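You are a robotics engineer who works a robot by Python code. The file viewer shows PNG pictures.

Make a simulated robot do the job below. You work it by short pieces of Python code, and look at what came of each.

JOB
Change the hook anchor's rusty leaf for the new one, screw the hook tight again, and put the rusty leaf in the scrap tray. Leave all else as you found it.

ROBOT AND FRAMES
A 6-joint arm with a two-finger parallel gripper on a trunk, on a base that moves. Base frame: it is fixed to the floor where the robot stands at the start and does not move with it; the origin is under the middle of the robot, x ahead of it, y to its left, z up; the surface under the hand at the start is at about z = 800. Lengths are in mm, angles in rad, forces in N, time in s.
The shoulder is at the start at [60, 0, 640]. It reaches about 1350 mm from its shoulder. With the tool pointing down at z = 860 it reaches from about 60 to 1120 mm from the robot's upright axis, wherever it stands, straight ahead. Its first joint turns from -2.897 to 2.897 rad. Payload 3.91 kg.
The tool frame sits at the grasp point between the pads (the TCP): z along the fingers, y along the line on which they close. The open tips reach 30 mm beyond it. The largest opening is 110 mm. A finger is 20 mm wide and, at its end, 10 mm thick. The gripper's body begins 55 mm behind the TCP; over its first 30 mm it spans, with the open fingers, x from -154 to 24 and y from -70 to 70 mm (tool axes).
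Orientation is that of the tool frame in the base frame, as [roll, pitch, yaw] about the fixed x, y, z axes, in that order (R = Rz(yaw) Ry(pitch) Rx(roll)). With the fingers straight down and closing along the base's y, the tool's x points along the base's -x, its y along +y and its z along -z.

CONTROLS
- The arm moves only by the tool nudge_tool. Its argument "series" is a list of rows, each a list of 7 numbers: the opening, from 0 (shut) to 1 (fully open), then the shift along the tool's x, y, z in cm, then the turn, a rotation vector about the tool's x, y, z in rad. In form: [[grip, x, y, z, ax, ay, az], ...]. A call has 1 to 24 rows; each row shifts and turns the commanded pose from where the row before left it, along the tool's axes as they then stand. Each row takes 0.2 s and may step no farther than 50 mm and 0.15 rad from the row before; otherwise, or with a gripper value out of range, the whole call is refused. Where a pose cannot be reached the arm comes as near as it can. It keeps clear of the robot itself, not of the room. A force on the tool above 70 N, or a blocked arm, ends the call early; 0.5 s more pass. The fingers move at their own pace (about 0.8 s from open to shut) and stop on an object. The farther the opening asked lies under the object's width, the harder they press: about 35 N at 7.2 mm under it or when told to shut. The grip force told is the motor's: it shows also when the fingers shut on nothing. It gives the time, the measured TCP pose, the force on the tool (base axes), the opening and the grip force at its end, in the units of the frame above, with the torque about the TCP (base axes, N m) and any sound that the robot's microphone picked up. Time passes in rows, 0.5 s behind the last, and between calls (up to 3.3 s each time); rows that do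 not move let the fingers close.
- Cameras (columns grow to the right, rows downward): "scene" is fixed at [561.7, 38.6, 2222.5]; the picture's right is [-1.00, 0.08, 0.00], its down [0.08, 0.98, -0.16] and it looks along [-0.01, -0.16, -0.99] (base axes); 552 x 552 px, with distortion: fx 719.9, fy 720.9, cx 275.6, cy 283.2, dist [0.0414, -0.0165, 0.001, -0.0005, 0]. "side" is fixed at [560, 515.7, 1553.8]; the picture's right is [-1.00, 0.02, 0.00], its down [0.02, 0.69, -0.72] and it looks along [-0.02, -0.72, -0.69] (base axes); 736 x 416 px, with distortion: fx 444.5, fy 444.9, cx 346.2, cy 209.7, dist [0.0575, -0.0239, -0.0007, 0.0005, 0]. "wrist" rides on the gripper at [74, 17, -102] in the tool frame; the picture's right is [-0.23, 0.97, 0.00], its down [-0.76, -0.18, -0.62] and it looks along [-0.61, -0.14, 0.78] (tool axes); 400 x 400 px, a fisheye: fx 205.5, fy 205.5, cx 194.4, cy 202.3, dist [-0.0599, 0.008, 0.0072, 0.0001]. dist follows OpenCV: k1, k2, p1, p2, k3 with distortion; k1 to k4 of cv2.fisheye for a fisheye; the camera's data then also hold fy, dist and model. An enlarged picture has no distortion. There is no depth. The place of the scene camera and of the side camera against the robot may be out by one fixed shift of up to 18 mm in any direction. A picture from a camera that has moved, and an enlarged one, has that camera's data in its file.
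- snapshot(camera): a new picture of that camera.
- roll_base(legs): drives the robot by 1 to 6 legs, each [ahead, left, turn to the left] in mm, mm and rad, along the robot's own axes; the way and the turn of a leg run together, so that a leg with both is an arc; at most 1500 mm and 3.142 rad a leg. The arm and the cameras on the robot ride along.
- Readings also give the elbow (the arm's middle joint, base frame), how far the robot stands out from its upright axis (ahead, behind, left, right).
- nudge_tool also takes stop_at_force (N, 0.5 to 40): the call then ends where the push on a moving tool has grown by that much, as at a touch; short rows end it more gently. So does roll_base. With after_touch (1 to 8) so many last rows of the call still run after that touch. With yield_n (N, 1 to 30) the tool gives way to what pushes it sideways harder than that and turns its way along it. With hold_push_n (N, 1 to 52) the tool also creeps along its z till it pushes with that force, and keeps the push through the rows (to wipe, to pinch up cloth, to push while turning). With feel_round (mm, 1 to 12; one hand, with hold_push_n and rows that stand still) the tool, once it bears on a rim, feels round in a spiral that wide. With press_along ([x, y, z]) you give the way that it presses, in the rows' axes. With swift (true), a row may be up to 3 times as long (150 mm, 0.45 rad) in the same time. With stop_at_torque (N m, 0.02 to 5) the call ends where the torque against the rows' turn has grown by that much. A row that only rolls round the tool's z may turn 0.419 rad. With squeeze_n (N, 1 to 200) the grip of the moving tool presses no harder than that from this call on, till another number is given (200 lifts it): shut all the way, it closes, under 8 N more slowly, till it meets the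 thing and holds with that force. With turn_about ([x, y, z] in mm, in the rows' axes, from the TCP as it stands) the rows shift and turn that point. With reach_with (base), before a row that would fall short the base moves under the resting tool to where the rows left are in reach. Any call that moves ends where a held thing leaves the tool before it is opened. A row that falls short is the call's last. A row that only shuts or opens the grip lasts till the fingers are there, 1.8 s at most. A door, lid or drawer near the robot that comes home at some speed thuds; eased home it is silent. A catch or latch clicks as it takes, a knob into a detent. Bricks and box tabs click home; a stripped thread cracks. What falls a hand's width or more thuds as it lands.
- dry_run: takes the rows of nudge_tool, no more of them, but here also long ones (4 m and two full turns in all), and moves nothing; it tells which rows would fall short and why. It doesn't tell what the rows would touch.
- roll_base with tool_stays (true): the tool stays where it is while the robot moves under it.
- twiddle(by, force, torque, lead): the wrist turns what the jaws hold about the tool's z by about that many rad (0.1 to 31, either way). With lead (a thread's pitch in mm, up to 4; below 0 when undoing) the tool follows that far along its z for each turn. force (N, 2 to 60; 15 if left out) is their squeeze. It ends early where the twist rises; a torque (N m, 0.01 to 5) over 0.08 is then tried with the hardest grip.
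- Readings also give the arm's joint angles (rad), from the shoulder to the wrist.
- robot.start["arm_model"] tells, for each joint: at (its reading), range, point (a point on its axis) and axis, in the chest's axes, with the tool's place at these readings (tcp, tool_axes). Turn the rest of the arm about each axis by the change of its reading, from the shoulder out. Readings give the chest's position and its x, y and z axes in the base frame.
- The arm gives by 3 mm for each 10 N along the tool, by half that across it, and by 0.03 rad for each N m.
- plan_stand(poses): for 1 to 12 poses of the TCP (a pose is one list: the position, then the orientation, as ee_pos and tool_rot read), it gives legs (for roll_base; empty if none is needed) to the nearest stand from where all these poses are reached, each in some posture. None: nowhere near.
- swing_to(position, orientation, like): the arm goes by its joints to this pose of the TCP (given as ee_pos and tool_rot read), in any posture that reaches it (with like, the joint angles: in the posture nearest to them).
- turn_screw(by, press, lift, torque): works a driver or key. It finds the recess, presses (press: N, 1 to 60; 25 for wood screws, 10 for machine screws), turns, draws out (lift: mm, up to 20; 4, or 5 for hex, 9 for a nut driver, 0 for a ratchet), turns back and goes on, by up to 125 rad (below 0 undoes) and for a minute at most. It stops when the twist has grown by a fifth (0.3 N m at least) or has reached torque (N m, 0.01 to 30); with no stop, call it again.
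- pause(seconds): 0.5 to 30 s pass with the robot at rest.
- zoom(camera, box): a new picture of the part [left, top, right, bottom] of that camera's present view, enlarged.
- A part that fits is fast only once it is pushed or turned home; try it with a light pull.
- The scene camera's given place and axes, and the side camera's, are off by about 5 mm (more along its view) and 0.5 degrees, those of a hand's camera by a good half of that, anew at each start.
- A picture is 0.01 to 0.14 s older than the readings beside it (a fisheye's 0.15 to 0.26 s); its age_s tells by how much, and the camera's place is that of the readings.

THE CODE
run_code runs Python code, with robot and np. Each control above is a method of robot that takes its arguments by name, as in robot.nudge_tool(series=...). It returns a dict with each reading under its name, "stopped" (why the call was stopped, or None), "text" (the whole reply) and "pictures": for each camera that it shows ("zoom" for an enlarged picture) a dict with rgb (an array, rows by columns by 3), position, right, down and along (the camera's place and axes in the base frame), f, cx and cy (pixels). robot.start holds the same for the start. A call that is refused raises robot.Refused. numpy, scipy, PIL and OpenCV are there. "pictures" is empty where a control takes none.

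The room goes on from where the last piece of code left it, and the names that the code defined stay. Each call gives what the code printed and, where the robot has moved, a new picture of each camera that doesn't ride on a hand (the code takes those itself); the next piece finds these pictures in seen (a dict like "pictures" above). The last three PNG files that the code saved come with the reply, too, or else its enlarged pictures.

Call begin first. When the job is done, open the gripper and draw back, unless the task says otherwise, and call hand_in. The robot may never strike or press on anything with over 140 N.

Request:
begin()

```text
The code runs in /workdir/runs/start0.
time: 0.0
ee_pos: [251.6, -575.8, 1088.5]
tool_rot: [3.14, -0.001, 3.14]
force: [0.0, -0.1, 0.2]
ft_torque: [0.04, 0.05, 0.0]
gripper_width: 109.9
finger_force: 0.0
joint angles: [1.253, 0.021, 0.0, 1.517, 0.0, 1.602, -1.253]
elbow: [79.7, -54.6, 1232.9]
robot x, y, heading: [5.8, -0.1, 0.003]
stands out: [407.0, 305.0, 305.0, 647.0]
chest position: [61.1, -0.7, 639.3]
chest axes: [[1.0, 0.0, -0.0016], [0.0, 1.0, 0.0021], [0.0016, -0.0021, 1.0]]
at 0 s; pictures: scene, side
```

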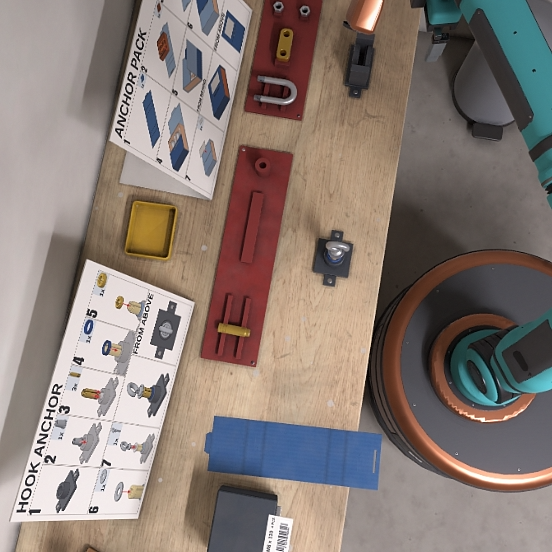

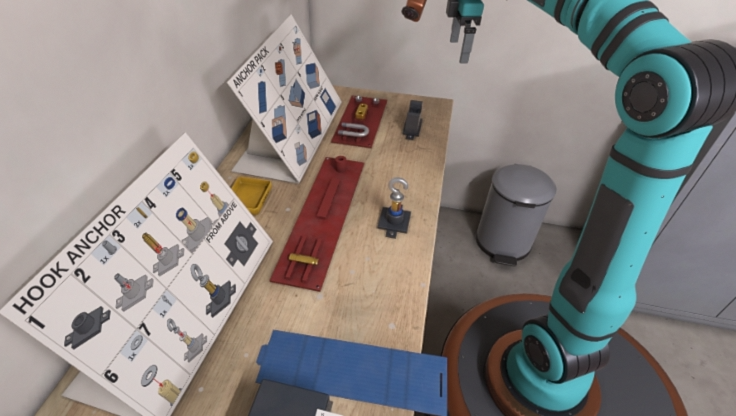

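```python
from PIL import Image
def save(p,name): Image.fromarray(np.asarray(p['rgb']).astype(np.uint8)).save(name)
r=robot.zoom(camera='scene',box=[0,250,210,530]); p=r['pictures']['zoom']; print(p['rgb'].shape)
Image.fromarray(np.rot90(p['rgb'],-1).copy()).save('a.png')
r=robot.zoom(camera='side',box=[0,120,290,416]); save(r['pictures']['zoom'],'b.png')
r=robot.zoom(camera='side',box=[360,170,435,245]); save(r['pictures']['zoom'],'c.png')
print({k:v for k,v in robot.start.items() if k!='pictures'})
```

```text
(552, 552, 3)
{'stopped': None, 'text': 'time: 0.0\nee_pos: [251.6, -575.8, 1088.5]\ntool_rot: [3.14, -0.001, 3.14]\nforce: [0.0, -0.1, 0.2]\nft_torque: [0.04, 0.05, 0.0]\ngripper_width: 109.9\nfinger_force: 0.0\njoint angles: [1.253, 0.021, 0.0, 1.517, 0.0, 1.602, -1.253]\nelbow: [79.7, -54.6, 1232.9]\nrobot x, y, heading: [5.8, -0.1, 0.003]\nstands out: [407.0, 305.0, 305.0, 647.0]\nchest position: [61.1, -0.7, 639.3]\nchest axes: [[1.0, 0.0, -0.0016], [0.0, 1.0, 0.0021], [0.0016, -0.0021, 1.0]]', 'time': 0.0, 'ee_pos': [251.6, -575.8, 1088.5], 'tool_rot': [3.14, -0.001, 3.14], 'force': [0.0, -0.1, 0.2], 'ft_torque': [0.04, 0.05, 0.0], 'gripper_width': 109.9, 'finger_force': 0.0, 'joint angles': [1.253, 0.021, 0.0, 1.517, 0.0, 1.602, -1.253], 'elbow': [79.7, -54.6, 1232.9], 'robot x, y, heading': [5.8, -0.1, 0.003], 'stands out': [407.0, 305.0, 305.0, 647.0], 'chest position': [61.1, -0.7, 639.3], 'chest axes': [[1.0, 0.0, -0.0016], [0.0, 1.0, 0.0021], [0.0016, -0.0021, 1.0]], 'arm_model': {'at': [1.25315, 0.02182, 0.0, 1.51599, 0.00017, 1.60256, -1.25315], 'range': [[-2.86234, 2.86234], [-1.46608, 2.05949], [0.0, 0.0], [0.03491, 2.56563], [-2.86234, 2.86234], [-2.00713, 2.00713], [-3.00197, 3.00197]], 'point': [[-0.8, 1.0, -149.4], [-1.0, 1.3, 0.6], [-0.1, -2.0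, 178.4], [16.5, -53.6, 592.4], [70.6, -218.3, 644.8], [186.7, -571.6, 658.1], [186.8, -571.8, 588.1]], 'axis': [[0.0016, -0.0021, -1.0], [0.95, 0.3123, 0.0009], [0.0, 0.0, 0.0], [0.95, 0.3123, 0.0009], [0.3121, -0.9494, 0.0355], [0.95, 0.3123, 0.0011], [0.0022, -0.0032, -1.0]], 'slides': [False, False, False, False, False, False, False], 'tcp': [187.1, -572.3, 453.1], 'tool_axes': [[-1.0, 0.0, -0.0022], [0.0, 1.0, -0.0032], [0.0022, -0.0032, -1.0]]}}
at 0 s; pictures: a.png, b.png, c.png
```

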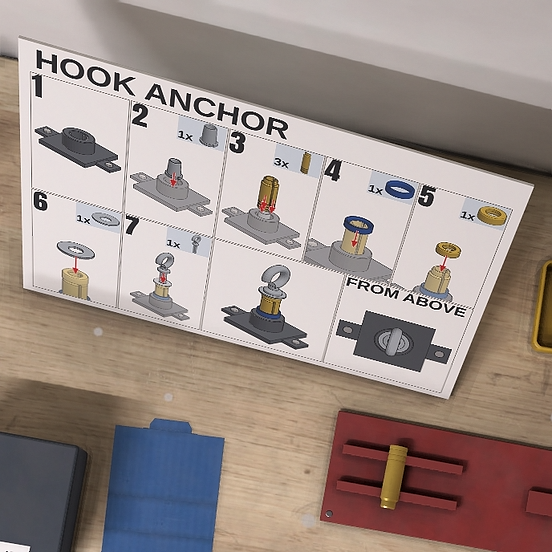

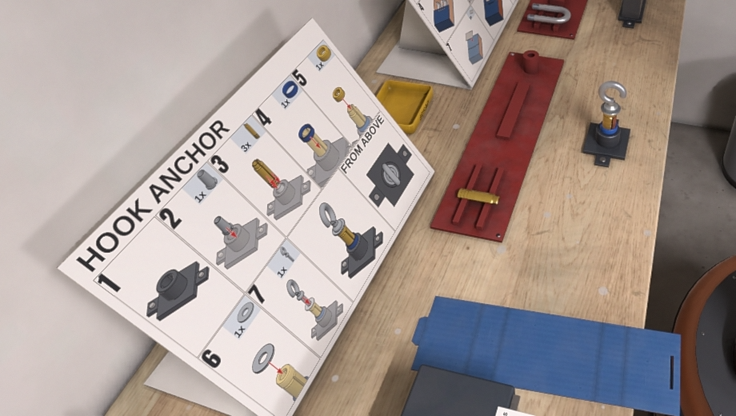

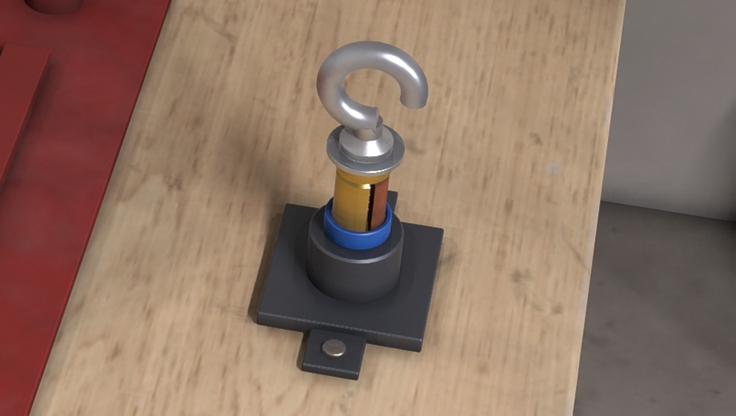

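```python
def zs(cam,box,name,rot=0):
    r=robot.zoom(camera=cam,box=box); p=r['pictures']['zoom']
    Image.fromarray(np.rot90(p['rgb'],rot).copy()).save(name); return p
zs('scene',[45,340,150,445],'a.png',-1)
zs('scene',[70,260,175,365],'b.png',-1)
zs('scene',[80,380,185,485],'c.png',-1)
```

```text
at 0 s; pictures: a.png, b.png, c.png
```

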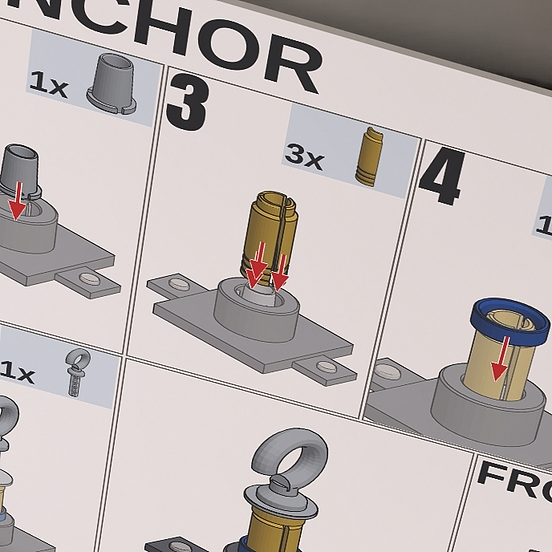

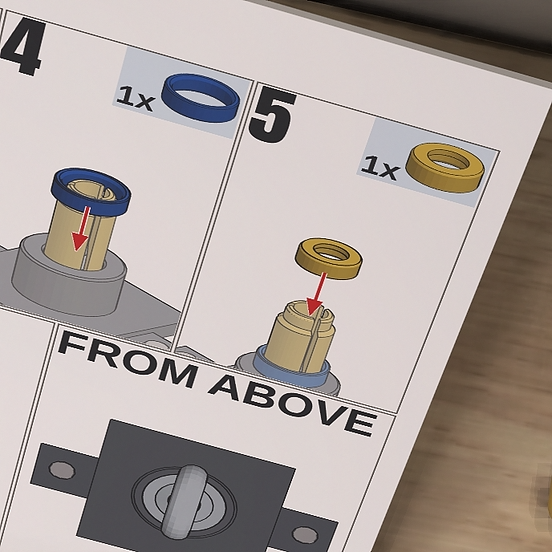

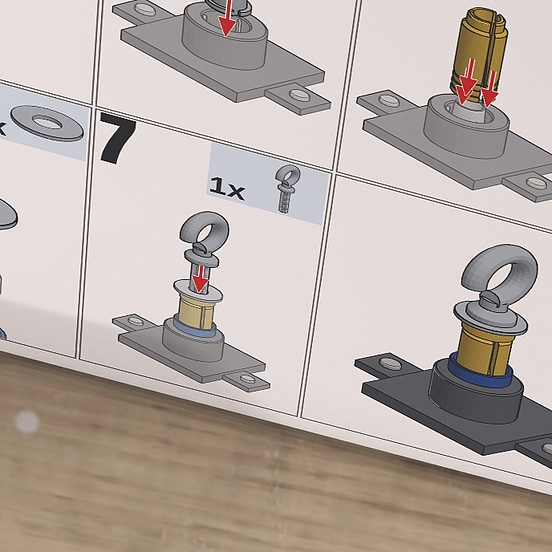

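```python
zs('side',[270,235,345,290],'a.png')
zs('side',[295,150,385,225],'b.png')
zs('scene',[190,280,280,370],'c.png')
```

```text
at 0 s; pictures: a.png, b.png, c.png
```

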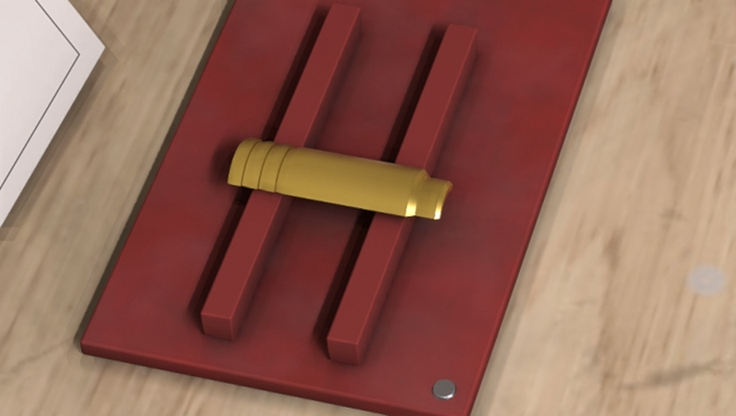

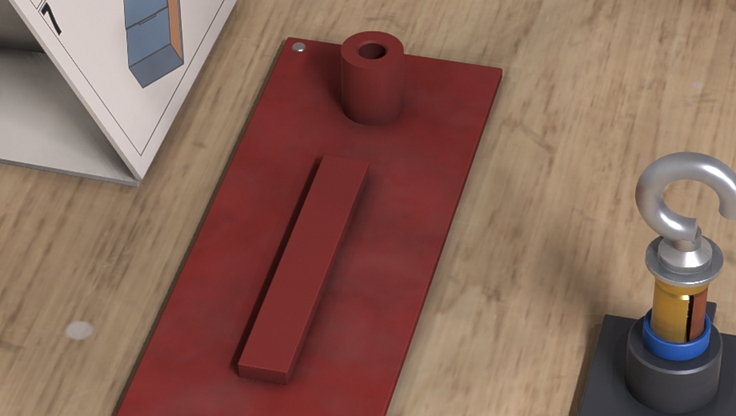

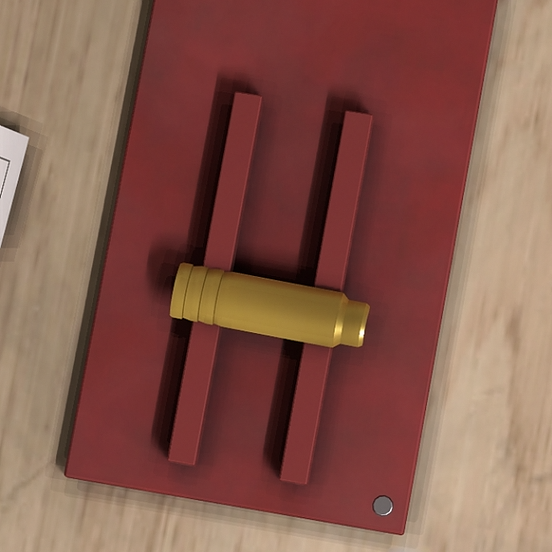

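```python
zs('side',[385,0,515,75],'a.png')
zs('scene',[300,220,370,290],'b.png')
r=robot.snapshot(camera='wrist'); pw=r['pictures']['wrist']; save(pw,'c.png')
print({k:v for k,v in pw.items() if k!='rgb'})
for k,p in robot.start['pictures'].items(): print(k,{k:v for k,v in p.items() if k!='rgb'})
```

```text
{'position': array([ 177.9, -559.7, 1191. ]), 'right': array([ 2.263e-01,  9.740e-01, -2.000e-04]), 'down': array([ 0.7616, -0.1768,  0.6235]), 'along': array([ 0.6073, -0.1412, -0.7818]), 'f': 205.5, 'cx': 194.4, 'cy': 202.3, 'fy': 205.5, 'dist': array([-0.0599,  0.008 ,  0.0072,  0.0001]), 'model': 'fisheye', 'age_s': 0.235}
scene {'position': array([ 561.7,   38.6, 2222.5]), 'right': array([-0.9965,  0.0836,  0.    ]), 'down': array([ 0.0825,  0.9839, -0.1588]), 'along': array([-0.0133, -0.1582, -0.9873]), 'f': 719.9, 'cx': 275.6, 'cy': 283.2, 'fy': 720.9, 'dist': array([ 0.0414, -0.0165,  0.001 , -0.0005,  0.    ]), 'model': 'radial', 'age_s': 0.127}
wrist {'position': array([ 177.9, -559.7, 1191. ]), 'right': array([ 2.263e-01,  9.740e-01, -2.000e-04]), 'down': array([ 0.7616, -0.1768,  0.6235]), 'along': array([ 0.6073, -0.1412, -0.7818]), 'f': 205.5, 'cx': 194.4, 'cy': 202.3, 'fy': 205.5, 'dist': array([-0.0599,  0.008 ,  0.0072,  0.0001]), 'model': 'fisheye', 'age_s': 0.235}
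side {'position': array([ 560. ,  515.7, 1553.8]), 'right': array([-0.9997,  0.0243,  0.    ]), 'down': array([ 0.0168,  0.6901, -0.7235]), 'along': array([-0.0176, -0.7233, -0.6903]), 'f': 444.5, 'cx': 346.2, 'cy': 209.7, 'fy': 444.9, 'dist': array([ 0.0575, -0.0239, -0.0007,  0.0005,  0.    ]), 'model': 'radial', 'age_s': 0.117}
at 0 s; pictures: a.png, b.png, c.png
```

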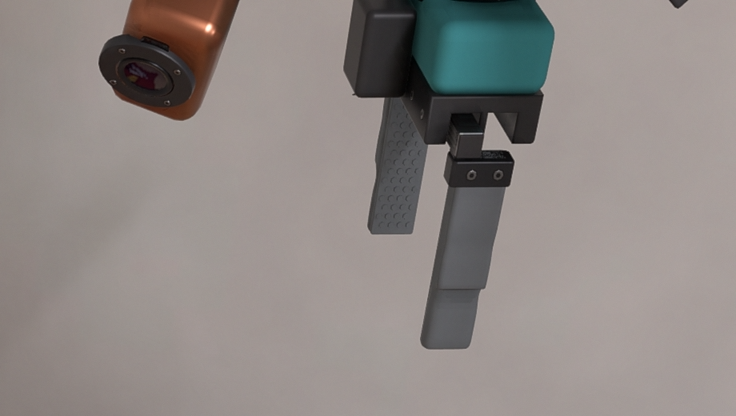

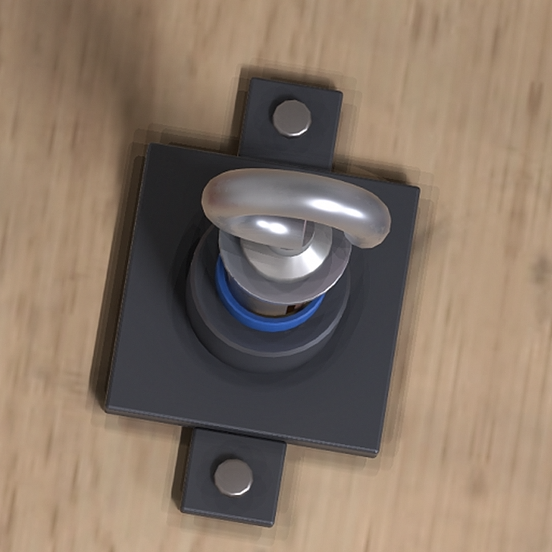

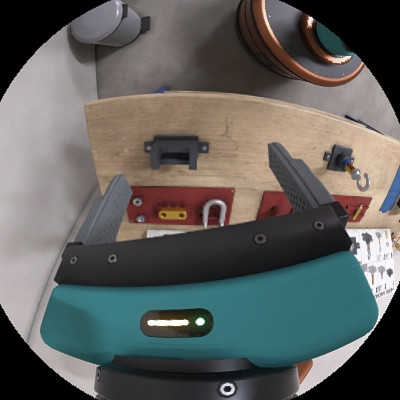

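```python
import cv2
from scipy.spatial.transform import Rotation as Rot
def ray(p,u,v):
    f=p['f']; fy=p.get('fy',f)
    K=np.array([[f,0,p['cx']],[0,fy,p['cy']],[0,0,1.]])
    pt=np.array([[[u,v]]],float)
    m=p.get('model')
    if m=='fisheye': x,y=cv2.fisheye.undistortPoints(pt,K,np.array(p['dist'],float))[0,0]
    elif m=='radial': x,y=cv2.undistortPoints(pt,K,np.array(p['dist'],float))[0,0]
    else: x,y=(u-p['cx'])/f,(v-p['cy'])/fy
    d=np.array(p['along'])+x*np.array(p['right'])+y*np.array(p['down'])
    return np.array(p['position'],float),d/np.linalg.norm(d)
def proj(p,X):
    X=np.atleast_2d(np.array(X,float))-p['position']
    c=np.stack([X@p['right'],X@p['down'],X@p['along']],1)
    f=p['f']; fy=p.get('fy',f)
    K=np.array([[f,0,p['cx']],[0,fy,p['cy']],[0,0,1.]])
    m=p.get('model')
    if m=='fisheye': return cv2.fisheye.projectPoints(c[None],np.zeros(3),np.zeros(3),K,np.array(p['dist'],float))[0][0]
    if m=='radial': return cv2.projectPoints(c,np.zeros(3),np.zeros(3),K,np.array(p['dist'],float))[0][:,0]
    return np.stack([p['cx']+f*c[:,0]/c[:,2],p['cy']+fy*c[:,1]/c[:,2]],1)
def onz(p,u,v,z):
    o,d=ray(p,u,v); return o+d*(z-o[2])/d[2]
def tri(obs):
    A=np.zeros((3,3));b=np.zeros(3);rs=[ray(*o) for o in obs]
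    for o,d in rs:
        M=np.eye(3)-np.outer(d,d);A+=M;b+=M@o
    X=np.linalg.solve(A,b)
    return X,[round(float(np.linalg.norm(np.cross(X-o,d))),2) for o,d in rs]
np.set_printoptions(precision=2,suppress=True,linewidth=160)
Z=lambda cam,box: robot.zoom(camera=cam,box=box)['pictures']['zoom']
sA=Z('scene',[300,220,370,290]); dA=Z('side',[360,170,435,245])
print({k:v for k,v in sA.items() if k!='rgb'})
print('bolt',tri([(sA,233,477),(dA,333,347)]))
print('plate c1',tri([(sA,106,408),(dA,257,314)]))
print('plate c2',tri([(sA,379,452),(dA,422,340)]))
print('plate c3',tri([(sA,418,187),(dA,443,229)]))
print('plate c4',tri([(sA,150,144),(dA,286,205)]))
print('washer',tri([(sA,284,239),(dA,366,148)]))
print('hook top',tri([(sA,297,196),(dA,373,52)]))
sL=Z('scene',[190,280,280,370]); dL=Z('side',[270,235,345,290])
print('rail end1',tri([(sL,182,459),(dL,218,317)]))
print('rail end2',tri([(sL,294,478),(dL,345,342)]))
print('rail end1b',tri([(sL,248,94),(dL,346,7)]))
print('rail end2b',tri([(sL,358,113),(dL,463,27)]))
print('mat screw',tri([(sL,383,505),(dL,444,388)]))
print('leaf bottom corner',tri([(sL,171,315),(dL,228,183)]))
print('leaf top corner',tri([(sL,361,346),(dL,440,218)]))
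sT=zs('scene',[225,140,300,215],'a.png'); dT=Z('side',[295,150,385,225])
zs('scene',[110,185,195,270],'b.png')
zs('scene',[210,185,295,270],'c.png')
```

```text
{'position': array([ 561.7,   38.6, 2222.5]), 'right': array([-1.  ,  0.08,  0.  ]), 'down': array([ 0.08,  0.98, -0.16]), 'along': array([-0.01, -0.16, -0.99]), 'f': 5683.4, 'cx': -193.0, 'cy': 498.2, 'age_s': 0.127}
bolt (array([ 437.56, -184.19,  810.88]), [2.19, 2.19])
plate c1 (array([ 467.63, -204.46,  810.36]), [2.05, 2.05])
plate c2 (array([ 400.23, -187.57,  810.54]), [2.16, 2.16])
plate c3 (array([ 383.03, -254.85,  809.39]), [1.76, 1.76])
plate c4 (array([ 449.96, -271.57,  809.54]), [1.86, 1.86])
washer (array([ 425.19, -230.09,  879.98]), [1.43, 1.43])
hook top (array([ 426.48, -229.76,  931.09]), [1.46, 1.46])
rail end1 (array([664.55, -54.72, 821.29]), [2.04, 2.04])
rail end2 (array([629.76, -45.89, 820.65]), [2.05, 2.05])
rail end1b (array([ 635.02, -169.38,  820.74]), [1.85, 1.85])
rail end2b (array([ 600.28, -160.33,  820.88]), [1.76, 1.76])
mat screw (array([602.88, -35.49, 813.22]), [2.32, 2.32])
leaf bottom corner (array([ 664.72, -100.32,  823.23]), [2.12, 2.12])
leaf top corner (array([605.11, -85.51, 824.04]), [1.83, 1.83])
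at 0 s; pictures: a.png, b.png, c.png
```

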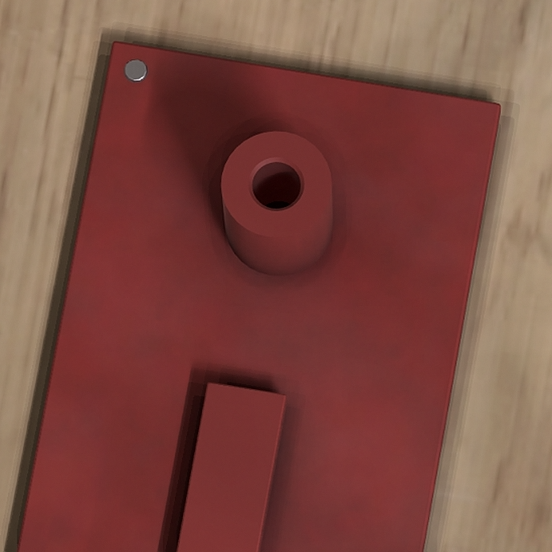

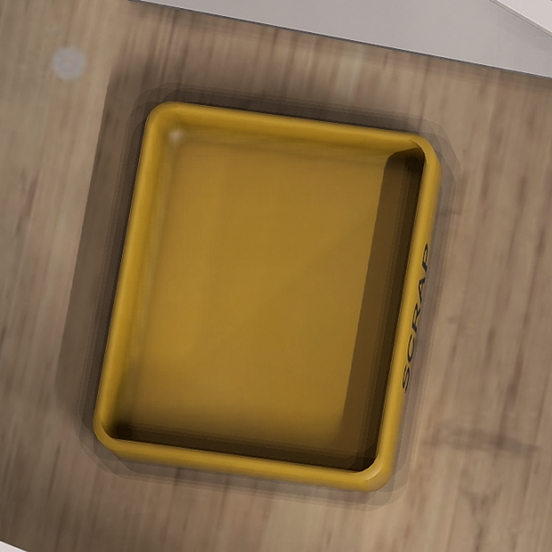

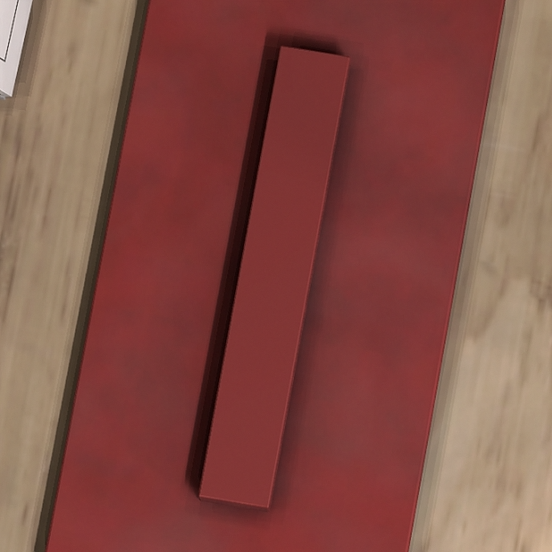

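```python
S={'r':robot.start,'grip':1.0}
def pose(r=None):
    r=r or S['r']; return np.array(r['ee_pos'],float),Rot.from_euler('xyz',r['tool_rot']).as_matrix()
def Rd(yaw,tilt=0.):
    # tool down; tilt>0 leans the fingers' direction toward the yaw direction (tool -x)
    return Rot.from_euler('z',yaw).as_matrix()@Rot.from_euler('y',-tilt).as_matrix()@np.diag([-1.,1,-1])
def rows_between(p0,R0,p1,R1,g,step=40,astep=0.13,n=None):
    w=Rot.from_matrix(R0.T@R1).as_rotvec(); d=p1-p0
    n=n or int(max(1,np.ceil(np.linalg.norm(d)/step),np.ceil(np.linalg.norm(w)/astep)))
    rows=[];R=R0.copy()
    for i in range(n):
        rows.append([float(g)]+list(R.T@d/n/10)+list(w/n)); R=R@Rot.from_rotvec(w/n).as_matrix()
    return [[float(x) for x in r] for r in rows]
def show(r=None):
    r=r or S['r']
    print('t',r['time'],'p',r['ee_pos'],'rot',r['tool_rot'],'F',r['force'],'T',r['ft_torque'],'w',r['gripper_width'],'ff',r['finger_force'],'j',r['joint angles'],'stop',r['stopped'])
    std=('time','ee_pos','tool_rot','force','ft_torque','gripper_width','finger_force','joint angles','elbow','robot x','stands out','chest')
    ex=[l for l in r['text'].split('\n') if not l.startswith(std)]
    if ex: print('   ',ex)
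def nudge(rows,**kw):
    for i in range(0,len(rows),24):
        r=robot.nudge_tool(series=rows[i:i+24],**kw); S['r']=r; S['grip']=rows[min(i+23,len(rows)-1)][0]
        if r['stopped']: break
    return r
def go(p=None,R=None,g=None,step=40,astep=0.13,v=True,**kw):
    p0,R0=pose(); p=p0 if p is None else np.array(p,float); R=R0 if R is None else R
    g=S['grip'] if g is None else g
    r=nudge(rows_between(p0,R0,p,R,g,step,astep),**kw)
    if v: show(r)
    return r
BY=np.radians(-14.1)
ex=np.array([np.cos(BY),np.sin(BY),0]); ey=np.array([-np.sin(BY),np.cos(BY),0]); ez=np.array([0,0,1.])
r=go([425,-230,1088],Rd(BY))
r=go([425,-230,1020],Rd(BY))
print(r['text']); print(r['pictures'].keys())
pw=robot.snapshot(camera='wrist')['pictures']['wrist']; save(pw,'a.png')
print(proj(pw,[[425,-230,880]]))
u,v=proj(pw,[[425,-230,870]])[0]
zs('wrist',[u-50,v-50,u+50,v+50],'b.png')
```

```text
t 3.3 p [423.3, -230.6, 1087.7] rot [3.139, 0.003, 2.9] F [-0.2, -0.1, -0.5] T [0.01, 0.0, 0.02] w 109.9 ff 0.2 j [0.567, -0.276, 0.0, 1.799, 0.003, 1.614, -0.325] stop None
    ["joints allow a turn about the tool's z of: [3.316, -2.618]"]
t 4.3 p [424.3, -228.8, 1020.0] rot [-3.137, -0.003, 2.892] F [0.3, -0.2, 0.1] T [-0.02, -0.01, 0.0] w 109.9 ff 0.1 j [0.562, -0.283, 0.0, 1.929, -0.003, 1.494, -0.312] stop None
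    ["joints allow a turn about the tool's z of: [3.316, -2.618]"]
time: 4.3
ee_pos: [424.3, -228.8, 1020.0]
tool_rot: [-3.137, -0.003, 2.892]
force: [0.3, -0.2, 0.1]
ft_torque: [-0.02, -0.01, 0.0]
gripper_width: 109.9
finger_force: 0.1
joint angles: [0.562, -0.283, 0.0, 1.929, -0.003, 1.494, -0.312]
elbow: [-43.1, 63.8, 1221.3]
joints allow a turn about the tool's z of: [3.316, -2.618]
robot x, y, heading: [5.8, -0.1, 0.003]
stands out: [593.0, 305.0, 305.0, 305.0]
chest position: [62.0, -0.5, 640.2]
chest axes: [[1.0, 0.0, -0.0016], [0.0, 1.0, 0.0004], [0.0016, -0.0004, 1.0]]
dict_keys([])
[[194.81 127.5 ]]
at 4 s; pictures: scene, side, a.png, b.png
```

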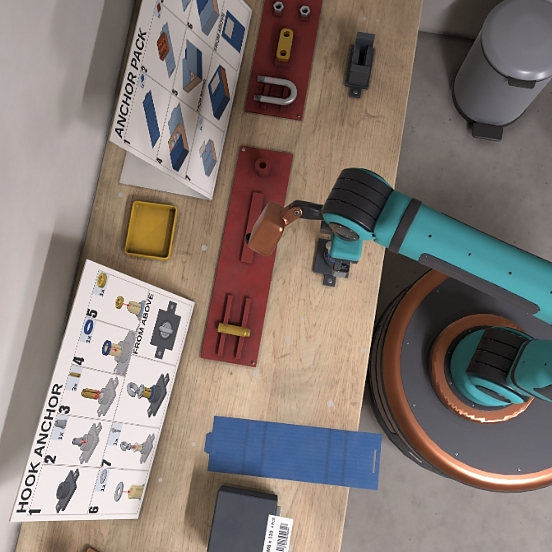

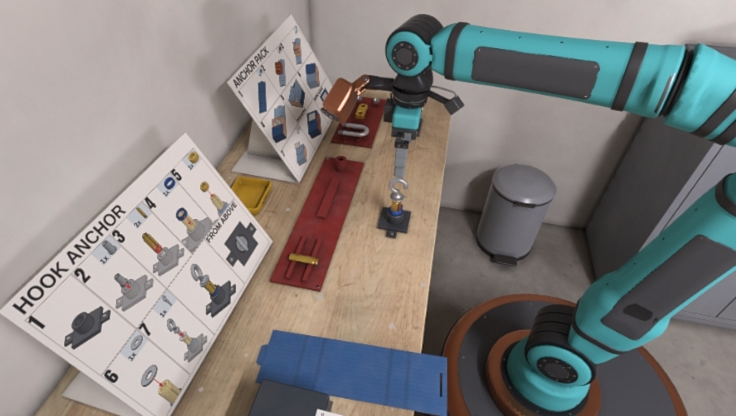

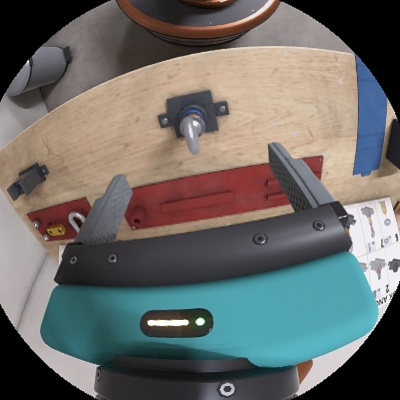

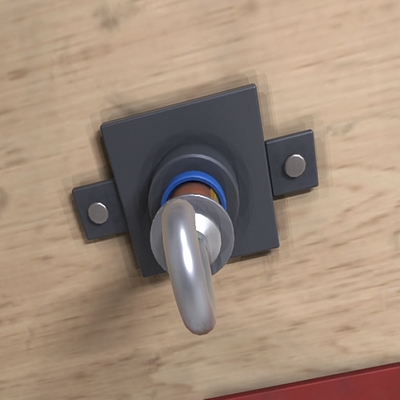

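```python
import time
def T4(p,R):
    T=np.eye(4);T[:3,:3]=R;T[:3,3]=p;return T
def apply_rows(T,rows):
    T=T.copy()
    for r in rows: T=T@T4(np.array(r[1:4])*10,Rot.from_rotvec(r[4:7]).as_matrix())
    return T
# rebuild the commanded pose
p0,R0=pose(robot.start); Tc=T4(p0,Rd(0))
Tc=apply_rows(Tc,rows_between(p0,R0,np.array([425,-230,1088.]),Rd(BY),1))
Tc=apply_rows(Tc,rows_between(np.array([423.3,-230.6,1087.7]),Rot.from_euler('xyz',[3.139,0.003,2.9]).as_matrix(),np.array([425,-230,1020.]),Rd(BY),1))
S['Tc']=Tc; S['log']=[]
def cerr():
    p,R=pose(); T=S['Tc']; return p-T[:3,3],Rot.from_matrix(R@T[:3,:3].T).as_rotvec()*1000
def show(r=None):
    r=r or S['r']; e=cerr()
    print('t',r['time'],'p',r['ee_pos'],'rot',r['tool_rot'],'F',r['force'],'T',r['ft_torque'],'w',r['gripper_width'],'ff',r['finger_force'],'err',e[0].round(1),e[1].round(0),'j7',r['joint angles'][6],'stop',r['stopped'])
    std=('time','ee_pos','tool_rot','force','ft_torque','gripper_width','finger_force','joint angles','elbow','robot x','stands out','chest','joints allow')
    ex_=[l for l in r['text'].split('\n') if not l.startswith(std)]
    if ex_: print('   ',ex_)
def nudge(rows,**kw):
    for i in range(0,len(rows),24):
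        rr=rows[i:i+24]
        r=robot.nudge_tool(series=rr,**kw); S['r']=r; S['grip']=rr[-1][0]
        S['Tc']=apply_rows(S['Tc'],rr)
        if r['stopped'] or 'hold_push_n' in kw or 'yield_n' in kw:
            S['Tc']=T4(*pose(r))
        S['log'].append((S['Tc'].copy(),{k:v for k,v in r.items() if k!='pictures'}))
        if r['stopped']: break
    return r
def cmd(): return S['Tc'][:3,3].copy(),S['Tc'][:3,:3].copy()
def go(p=None,R=None,g=None,step=40,astep=0.13,v=True,hold=0,n=None,**kw):
    p0,R0=cmd(); p=p0 if p is None else np.array(p,float); R=R0 if R is None else R
    g=S['grip'] if g is None else g
    r=nudge(rows_between(p0,R0,p,R,g,step,astep,n)+[[float(g),0,0,0,0,0,0]]*hold,**kw)
    if v: show(r)
    return r
print(cerr())
t0=time.time()
for box in ([95,20,295,220],[145,75,245,175],[0,0,400,400]):
    p=Z('wrist',box); print(p['rgb'].shape,{k:v for k,v in p.items() if k!='rgb'})
print(time.time()-t0)
print({k:v for k,v in pw.items() if k!='rgb'})
save(Z('wrist',[95,20,295,220]),'a.png')
for i in range(3):
    go([425,-230,1030],Rd(BY)); go([425,-230,1020],Rd(BY))
```

```text
(array([-1.68,  0.56,  0.08]), array([-0.33,  1.5 , -0.58]))
(400, 400, 3) {'position': array([ 357.4, -194.1, 1122.5]), 'right': array([ 0.46,  0.89, -0.01]), 'down': array([ 0.7 , -0.36,  0.62]), 'along': array([ 0.55, -0.29, -0.78]), 'f': 232.2, 'cx': 198.2, 'cy': 371.4, 'age_s': 0.226}
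(400, 400, 3) {'position': array([ 357.4, -194.1, 1122.5]), 'right': array([ 0.46,  0.89, -0.01]), 'down': array([ 0.7 , -0.36,  0.62]), 'along': array([ 0.55, -0.29, -0.78]), 'f': 640.9, 'cx': 197.5, 'cy': 485.5, 'age_s': 0.226}
(400, 400, 3) {'position': array([ 357.4, -194.1, 1122.5]), 'right': array([ 0.46,  0.89, -0.01]), 'down': array([ 0.7 , -0.36,  0.62]), 'along': array([ 0.55, -0.29, -0.78]), 'f': 93.3, 'cx': 199.8, 'cy': 199.8, 'age_s': 0.226}
2.5530948638916016
{'position': array([ 357.4, -194.1, 1122.5]), 'right': array([ 0.46,  0.89, -0.01]), 'down': array([ 0.7 , -0.36,  0.62]), 'along': array([ 0.55, -0.29, -0.78]), 'f': 205.5, 'cx': 194.4, 'cy': 202.3, 'fy': 205.5, 'dist': array([-0.06,  0.01,  0.01,  0.  ]), 'model': 'fisheye', 'age_s': 0.226}
t 5.0 p [423.4, -229.9, 1030.8] rot [-3.137, -0.001, 2.892] F [0.7, -0.5, -0.2] T [-0.02, 0.0, -0.02] w 109.9 ff 0.0 err [-1.6  0.1  0.8] [-4.  2. -3.] j7 -0.316 stop None
t 5.8 p [423.1, -228.9, 1021.4] rot [-3.137, -0.003, 2.892] F [0.7, 0.2, -0.3] T [0.03, 0.02, -0.03] w 109.9 ff 0.1 err [-1.9  1.1  1.4] [-4.  4. -3.] j7 -0.314 stop None
t 6.7 p [422.1, -231.0, 1031.9] rot [-3.137, -0.003, 2.892] F [-0.9, 0.5, 0.0] T [0.0, 0.03, -0.02] w 109.9 ff 0.1 err [-2.9 -1.   1.9] [-4.  4. -3.] j7 -0.316 stop None
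t 7.3 p [423.8, -229.3, 1022.3] rot [-3.137, -0.003, 2.892] F [-0.1, -0.3, -0.5] T [-0.04, -0.02, 0.02] w 109.9 ff 0.0 err [-1.2  0.7  2.3] [-4.  4. -3.] j7 -0.314 stop None
t 8.0 p [422.3, -230.4, 1031.7] rot [-3.137, -0.003, 2.892] F [0.4, -0.5, 0.2] T [-0.01, 0.02, -0.04] w 109.9 ff 0.1 err [-2.7 -0.4  1.7] [-4.  4. -3.] j7 -0.314 stop None
t 8.8 p [422.2, -231.1, 1020.0] rot [-3.137, -0.003, 2.892] F [-0.8, 0.0, -0.2] T [0.03, -0.03, 0.04] w 109.9 ff 0.0 err [-2.8 -1.1  0. ] [-4.  4. -3.] j7 -0.312 stop None
at 9 s; pictures: scene, side, a.png
```

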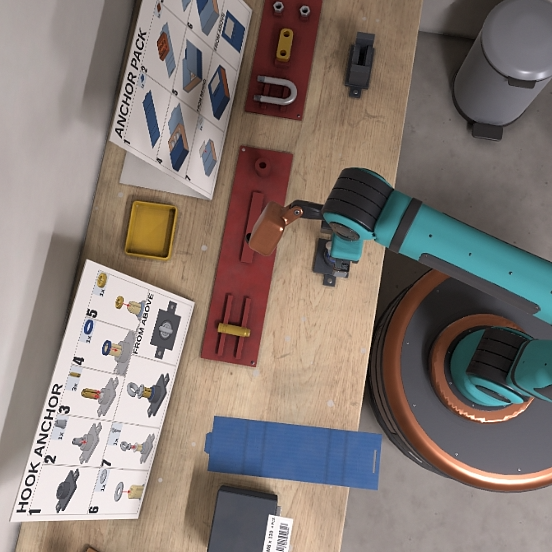

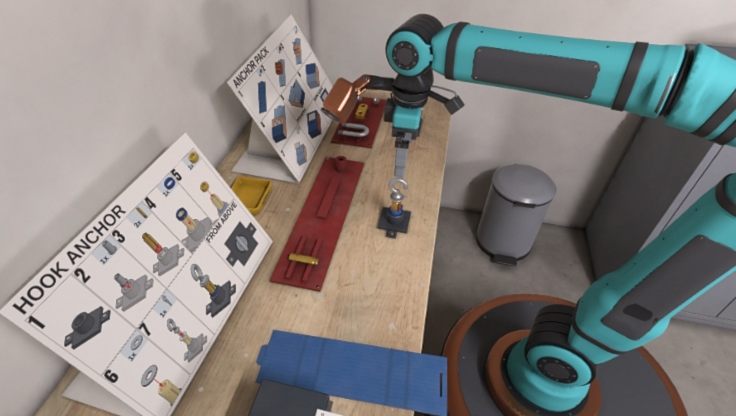

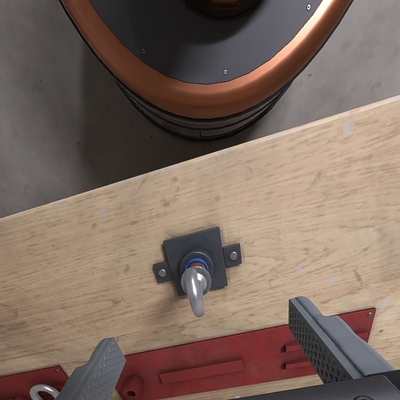

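```python
import pickle
CAMP=np.array([74,17,-102.])
def zoom_at(X,half,pw=None,cam='wrist'):
    pw=pw or robot.snapshot(camera=cam)['pictures'][cam]
    u,v=proj(pw,[X])[0]
    H,W=pw['rgb'].shape[:2]
    u=min(max(u,half),W-half); v=min(max(v,half),H-half)
    return Z(cam,[float(u-half),float(v-half),float(u+half),float(v+half)])
views=[]
def grab(tag='',X=(425,-230,830),boxes=None):
    pw=robot.snapshot(camera='wrist')['pictures']['wrist']
    zz=[zoom_at(X,35,pw)]
    u,v=proj(pw,[X])[0]
    for du,dv in ((-65,0),(65,0),(-40,-65),(40,-65),(-40,60),(40,60)):
        uu=min(max(u+du,85),315); vv=min(max(v+dv,65),215)
        zz.append(Z('wrist',[float(uu-42),float(vv-42),float(uu+42),float(vv+42)]))
    V=dict(tag=tag,pw=pw,zz=zz,Tc=S['Tc'].copy(),Tm=T4(*pose()),j=S['r']['joint angles'])
    views.append(V); return V
t0=time.time()
for dy in (0,0.8,1.6,2.4,3.14):
    go([427,-230,1000],Rd(BY+dy),hold=1); grab('yaw%.1f'%dy)
print(time.time()-t0)
def montage(ps,name,cols=3,size=None):
    ims=[np.asarray(p['rgb'] if isinstance(p,dict) else p).astype(np.uint8) for p in ps]
    if size: ims=[cv2.resize(i,(size,int(size*i.shape[0]/i.shape[1])),interpolation=cv2.INTER_CUBIC) for i in ims]
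    h=max(i.shape[0] for i in ims); w=max(i.shape[1] for i in ims); rows=-(-len(ims)//cols)
    M=np.zeros((h*rows,w*cols,3),np.uint8)
    for k,i in enumerate(ims): M[k//cols*h:k//cols*h+i.shape[0],k%cols*w:k%cols*w+i.shape[1]]=i
    Image.fromarray(M).save(name)
montage([V['zz'][0] for V in views],'a.png')
montage(views[0]['zz'],'b.png',4)
```

```text
t 9.5 p [424.5, -229.8, 1001.7] rot [-3.137, -0.003, 2.892] F [-0.5, 0.1, 0.4] T [0.0, -0.01, 0.01] w 109.9 ff 0.0 err [-2.5  0.2  1.7] [-4.  4. -3.] j7 -0.312 stop None
t 11.3 p [426.0, -230.6, 1001.1] rot [3.141, -0.004, -2.589] F [-0.7, 0.0, 0.2] T [0.02, 0.01, 0.02] w 109.9 ff 0.0 err [-1.  -0.6  1.1] [-2.  4. -1.] j7 -1.117 stop None
t 13.2 p [425.6, -230.4, 1000.8] rot [-3.14, -0.001, -1.787] F [-0.2, -0.2, -1.0] T [-0.02, 0.0, 0.0] w 109.9 ff 0.0 err [-1.4 -0.4  0.8] [-1. -1.  1.] j7 -1.922 stop None
t 15.1 p [425.0, -230.2, 1000.2] rot [3.139, -0.003, -0.983] F [-0.2, -0.7, 0.3] T [0.01, 0.0, 0.01] w 109.9 ff 0.1 err [-2.  -0.2  0.2] [-4.  1.  5.] j7 -2.721 stop None
t 16.3 p [425.1, -228.5, 1000.1] rot [3.139, 0.0, -0.686] F [0.2, 0.1, -0.4] T [0.01, -0.01, 0.02] w 109.9 ff 0.1 err [-1.9  1.5  0.1] [  -2.    1. -438.] j7 -3.016 stop None
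    ['out of reach, approached as far as the arm can: row 3 (row 3: joint 6 at its end (1 is at the shoulder); short by 2.0 mm and 0.07 rad)']
32.152458906173706
at 16 s; pictures: scene, side, a.png, b.png
```

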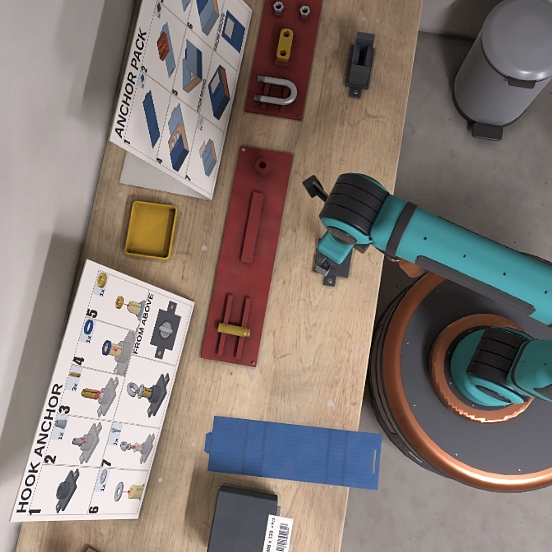

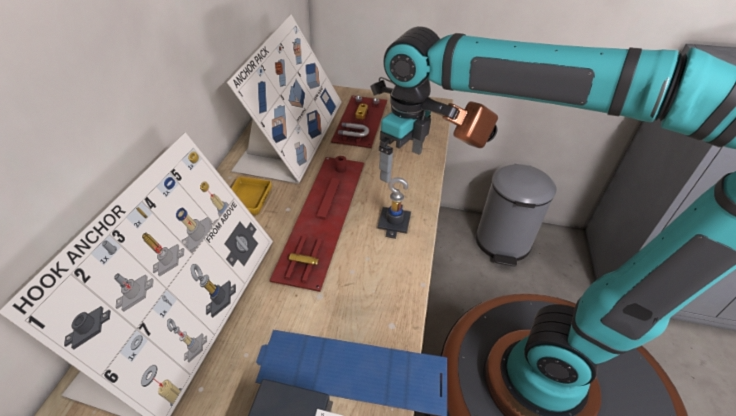

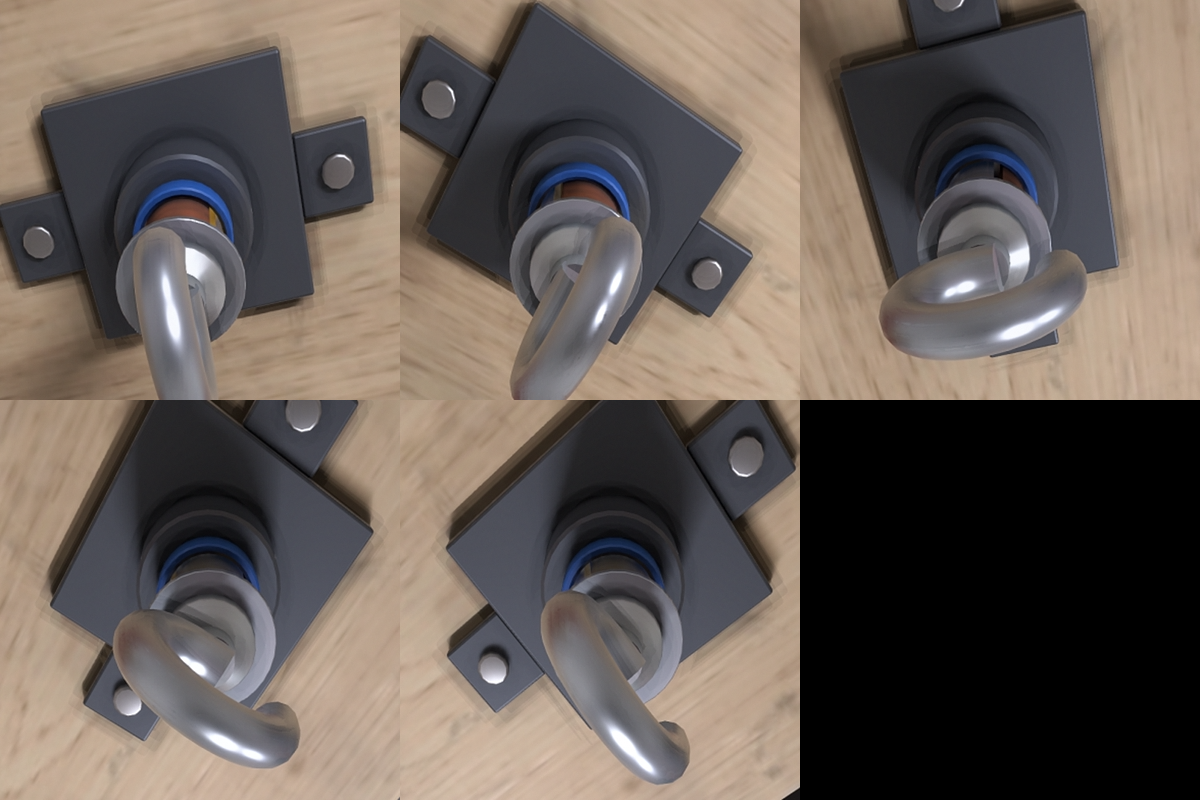

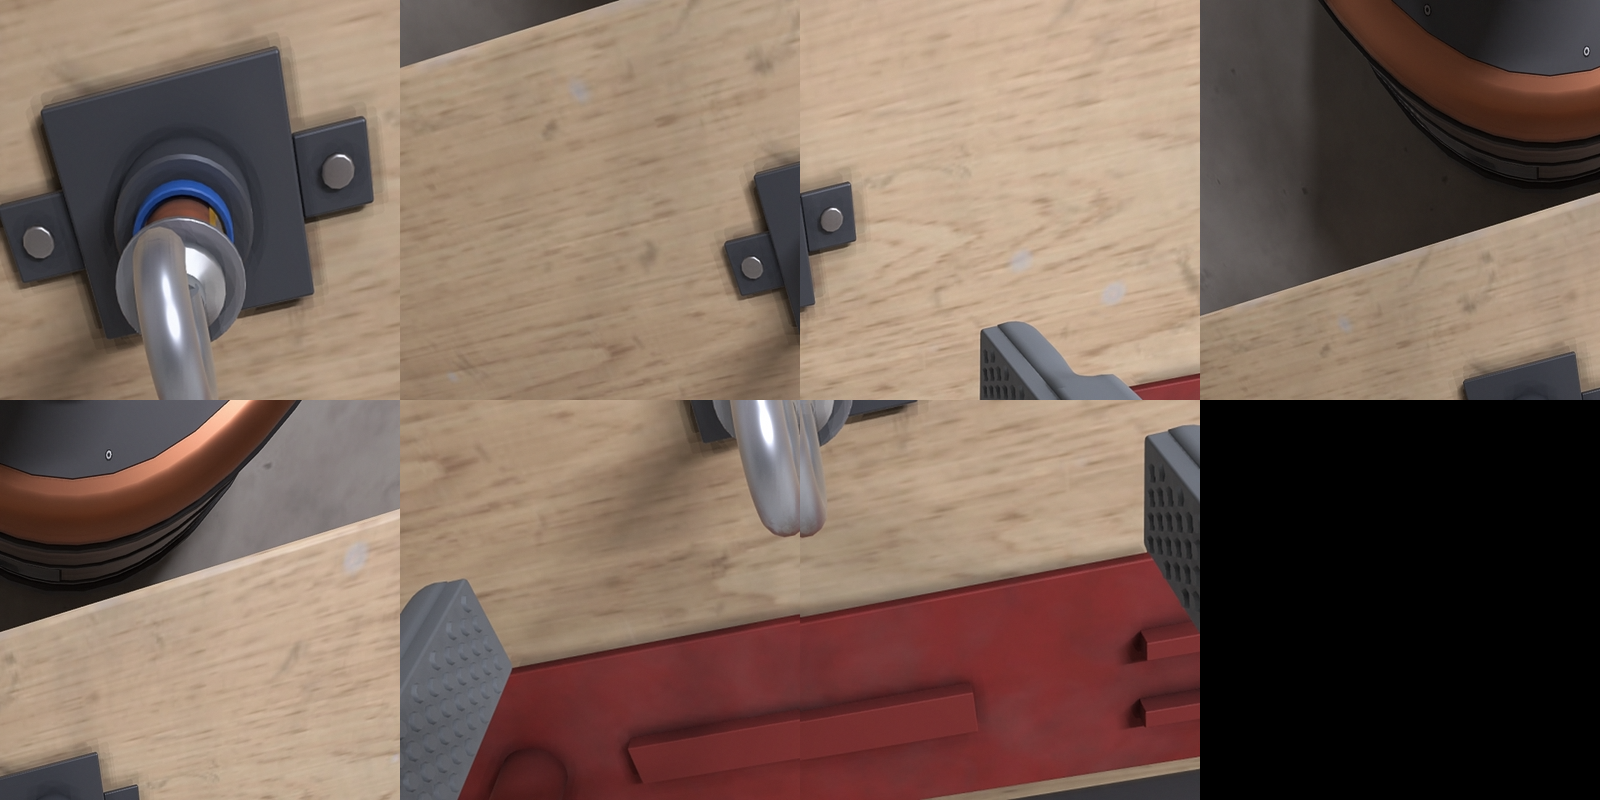

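```python
def nudge(rows,**kw):
    for i in range(0,len(rows),24):
        rr=rows[i:i+24]
        r=robot.nudge_tool(series=rr,**kw); S['r']=r; S['grip']=rr[-1][0]
        S['Tc']=apply_rows(S['Tc'],rr)
        bad=r['stopped'] or 'out of reach' in r['text']
        if bad or 'hold_push_n' in kw or 'yield_n' in kw:
            S['Tc']=T4(*pose(r))
        S['log'].append((S['Tc'].copy(),{k:v for k,v in r.items() if k!='pictures'}))
        if bad: break
    return r
S['Tc']=T4(*pose())
go([425,-230,1000],Rd(BY+1.0))
for dy in (-0.8,-1.6,-2.4,-3.1):
    go([425,-230,1000],Rd(BY+dy),hold=1); grab('yaw%.1f'%dy)
go([425,-230,1000],Rd(BY-1.5))
A0=np.array([425,-230,0.])
for off,yaw,tilt in (((0,80,1000),0,0),((0,-80,1000),0,0),((70,0,1060),0,0),((-70,0,1000),0,0)):
    go(A0+off[0]*ex+off[1]*ey+off[2]*ez,Rd(BY+yaw,tilt),hold=1); grab(str(off))
montage([V['zz'][0] for V in views[5:]],'a.png',4)
```

```text
t 19.6 p [424.9, -230.7, 1001.9] rot [3.141, 0.003, -2.392] F [0.0, -0.5, 0.1] T [-0.02, 0.0, 0.03] w 109.9 ff 0.1 err [-0.1 -0.7  1.9] [ 2. -2. -4.] j7 -1.314 stop None
t 23.1 p [426.6, -229.8, 1000.6] rot [-3.138, 0.0, 2.094] F [-0.5, 0.1, 0.2] T [0.0, 0.0, 0.01] w 109.9 ff 0.0 err [1.6 0.2 0.6] [-2.  3. -2.] j7 0.489 stop None
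t 24.9 p [426.2, -229.6, 1000.5] rot [3.14, 0.0, 1.295] F [-0.4, 0.4, -0.6] T [-0.01, -0.01, 0.03] w 109.9 ff 0.1 err [1.2 0.4 0.5] [-0. -2. -1.] j7 1.283 stop None
t 26.8 p [426.4, -229.5, 1000.6] rot [3.139, 0.005, 0.495] F [-0.1, 0.6, 0.1] T [-0.03, 0.04, -0.01] w 109.9 ff 0.1 err [1.4 0.5 0.6] [-5.  3. -0.] j7 2.087 stop None
t 28.5 p [426.7, -229.8, 1000.4] rot [3.135, 0.002, -0.204] F [-1.1, -0.8, 0.8] T [0.01, 0.0, -0.01] w 109.9 ff 0.0 err [1.7 0.2 0.4] [-6.  3.  1.] j7 2.786 stop None
t 31.6 p [426.4, -229.9, 1000.7] rot [3.14, 0.002, 1.396] F [0.3, 0.0, -0.4] T [0.05, -0.01, 0.0] w 109.9 ff 0.1 err [1.4 0.1 0.7] [-2. -1.  1.] j7 1.183 stop None
t 34.5 p [445.6, -153.2, 1001.5] rot [-3.138, -0.001, 2.894] F [-1.3, 0.8, 0.2] T [-0.03, -0.01, 0.0] w 109.9 ff 0.1 err [ 1.1 -0.8  1.5] [-3.  2. -1.] j7 -0.127 stop None
t 35.9 p [406.7, -306.4, 1000.6] rot [3.139, 0.001, 2.892] F [-0.1, 0.0, -0.1] T [0.01, 0.02, 0.01] w 109.9 ff 0.0 err [1.2 1.2 0.6] [ 2. -2. -3.] j7 -0.478 stop None
t 37.2 p [493.4, -245.9, 1061.8] rot [-3.138, -0.004, 2.892] F [-0.6, -0.4, 0.1] T [0.0, -0.01, 0.0] w 109.9 ff 0.0 err [0.5 1.2 1.8] [-3.  5. -3.] j7 -0.265 stop None
t 38.6 p [358.9, -212.2, 1002.7] rot [-3.14, -0.001, 2.893] F [0.2, 0.2, -0.1] T [-0.02, 0.02, -0.01] w 109.9 ff 0.1 err [1.8 0.7 2.7] [-1.  1. -3.] j7 -0.37 stop None
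at 39 s; pictures: scene, side, a.png
```

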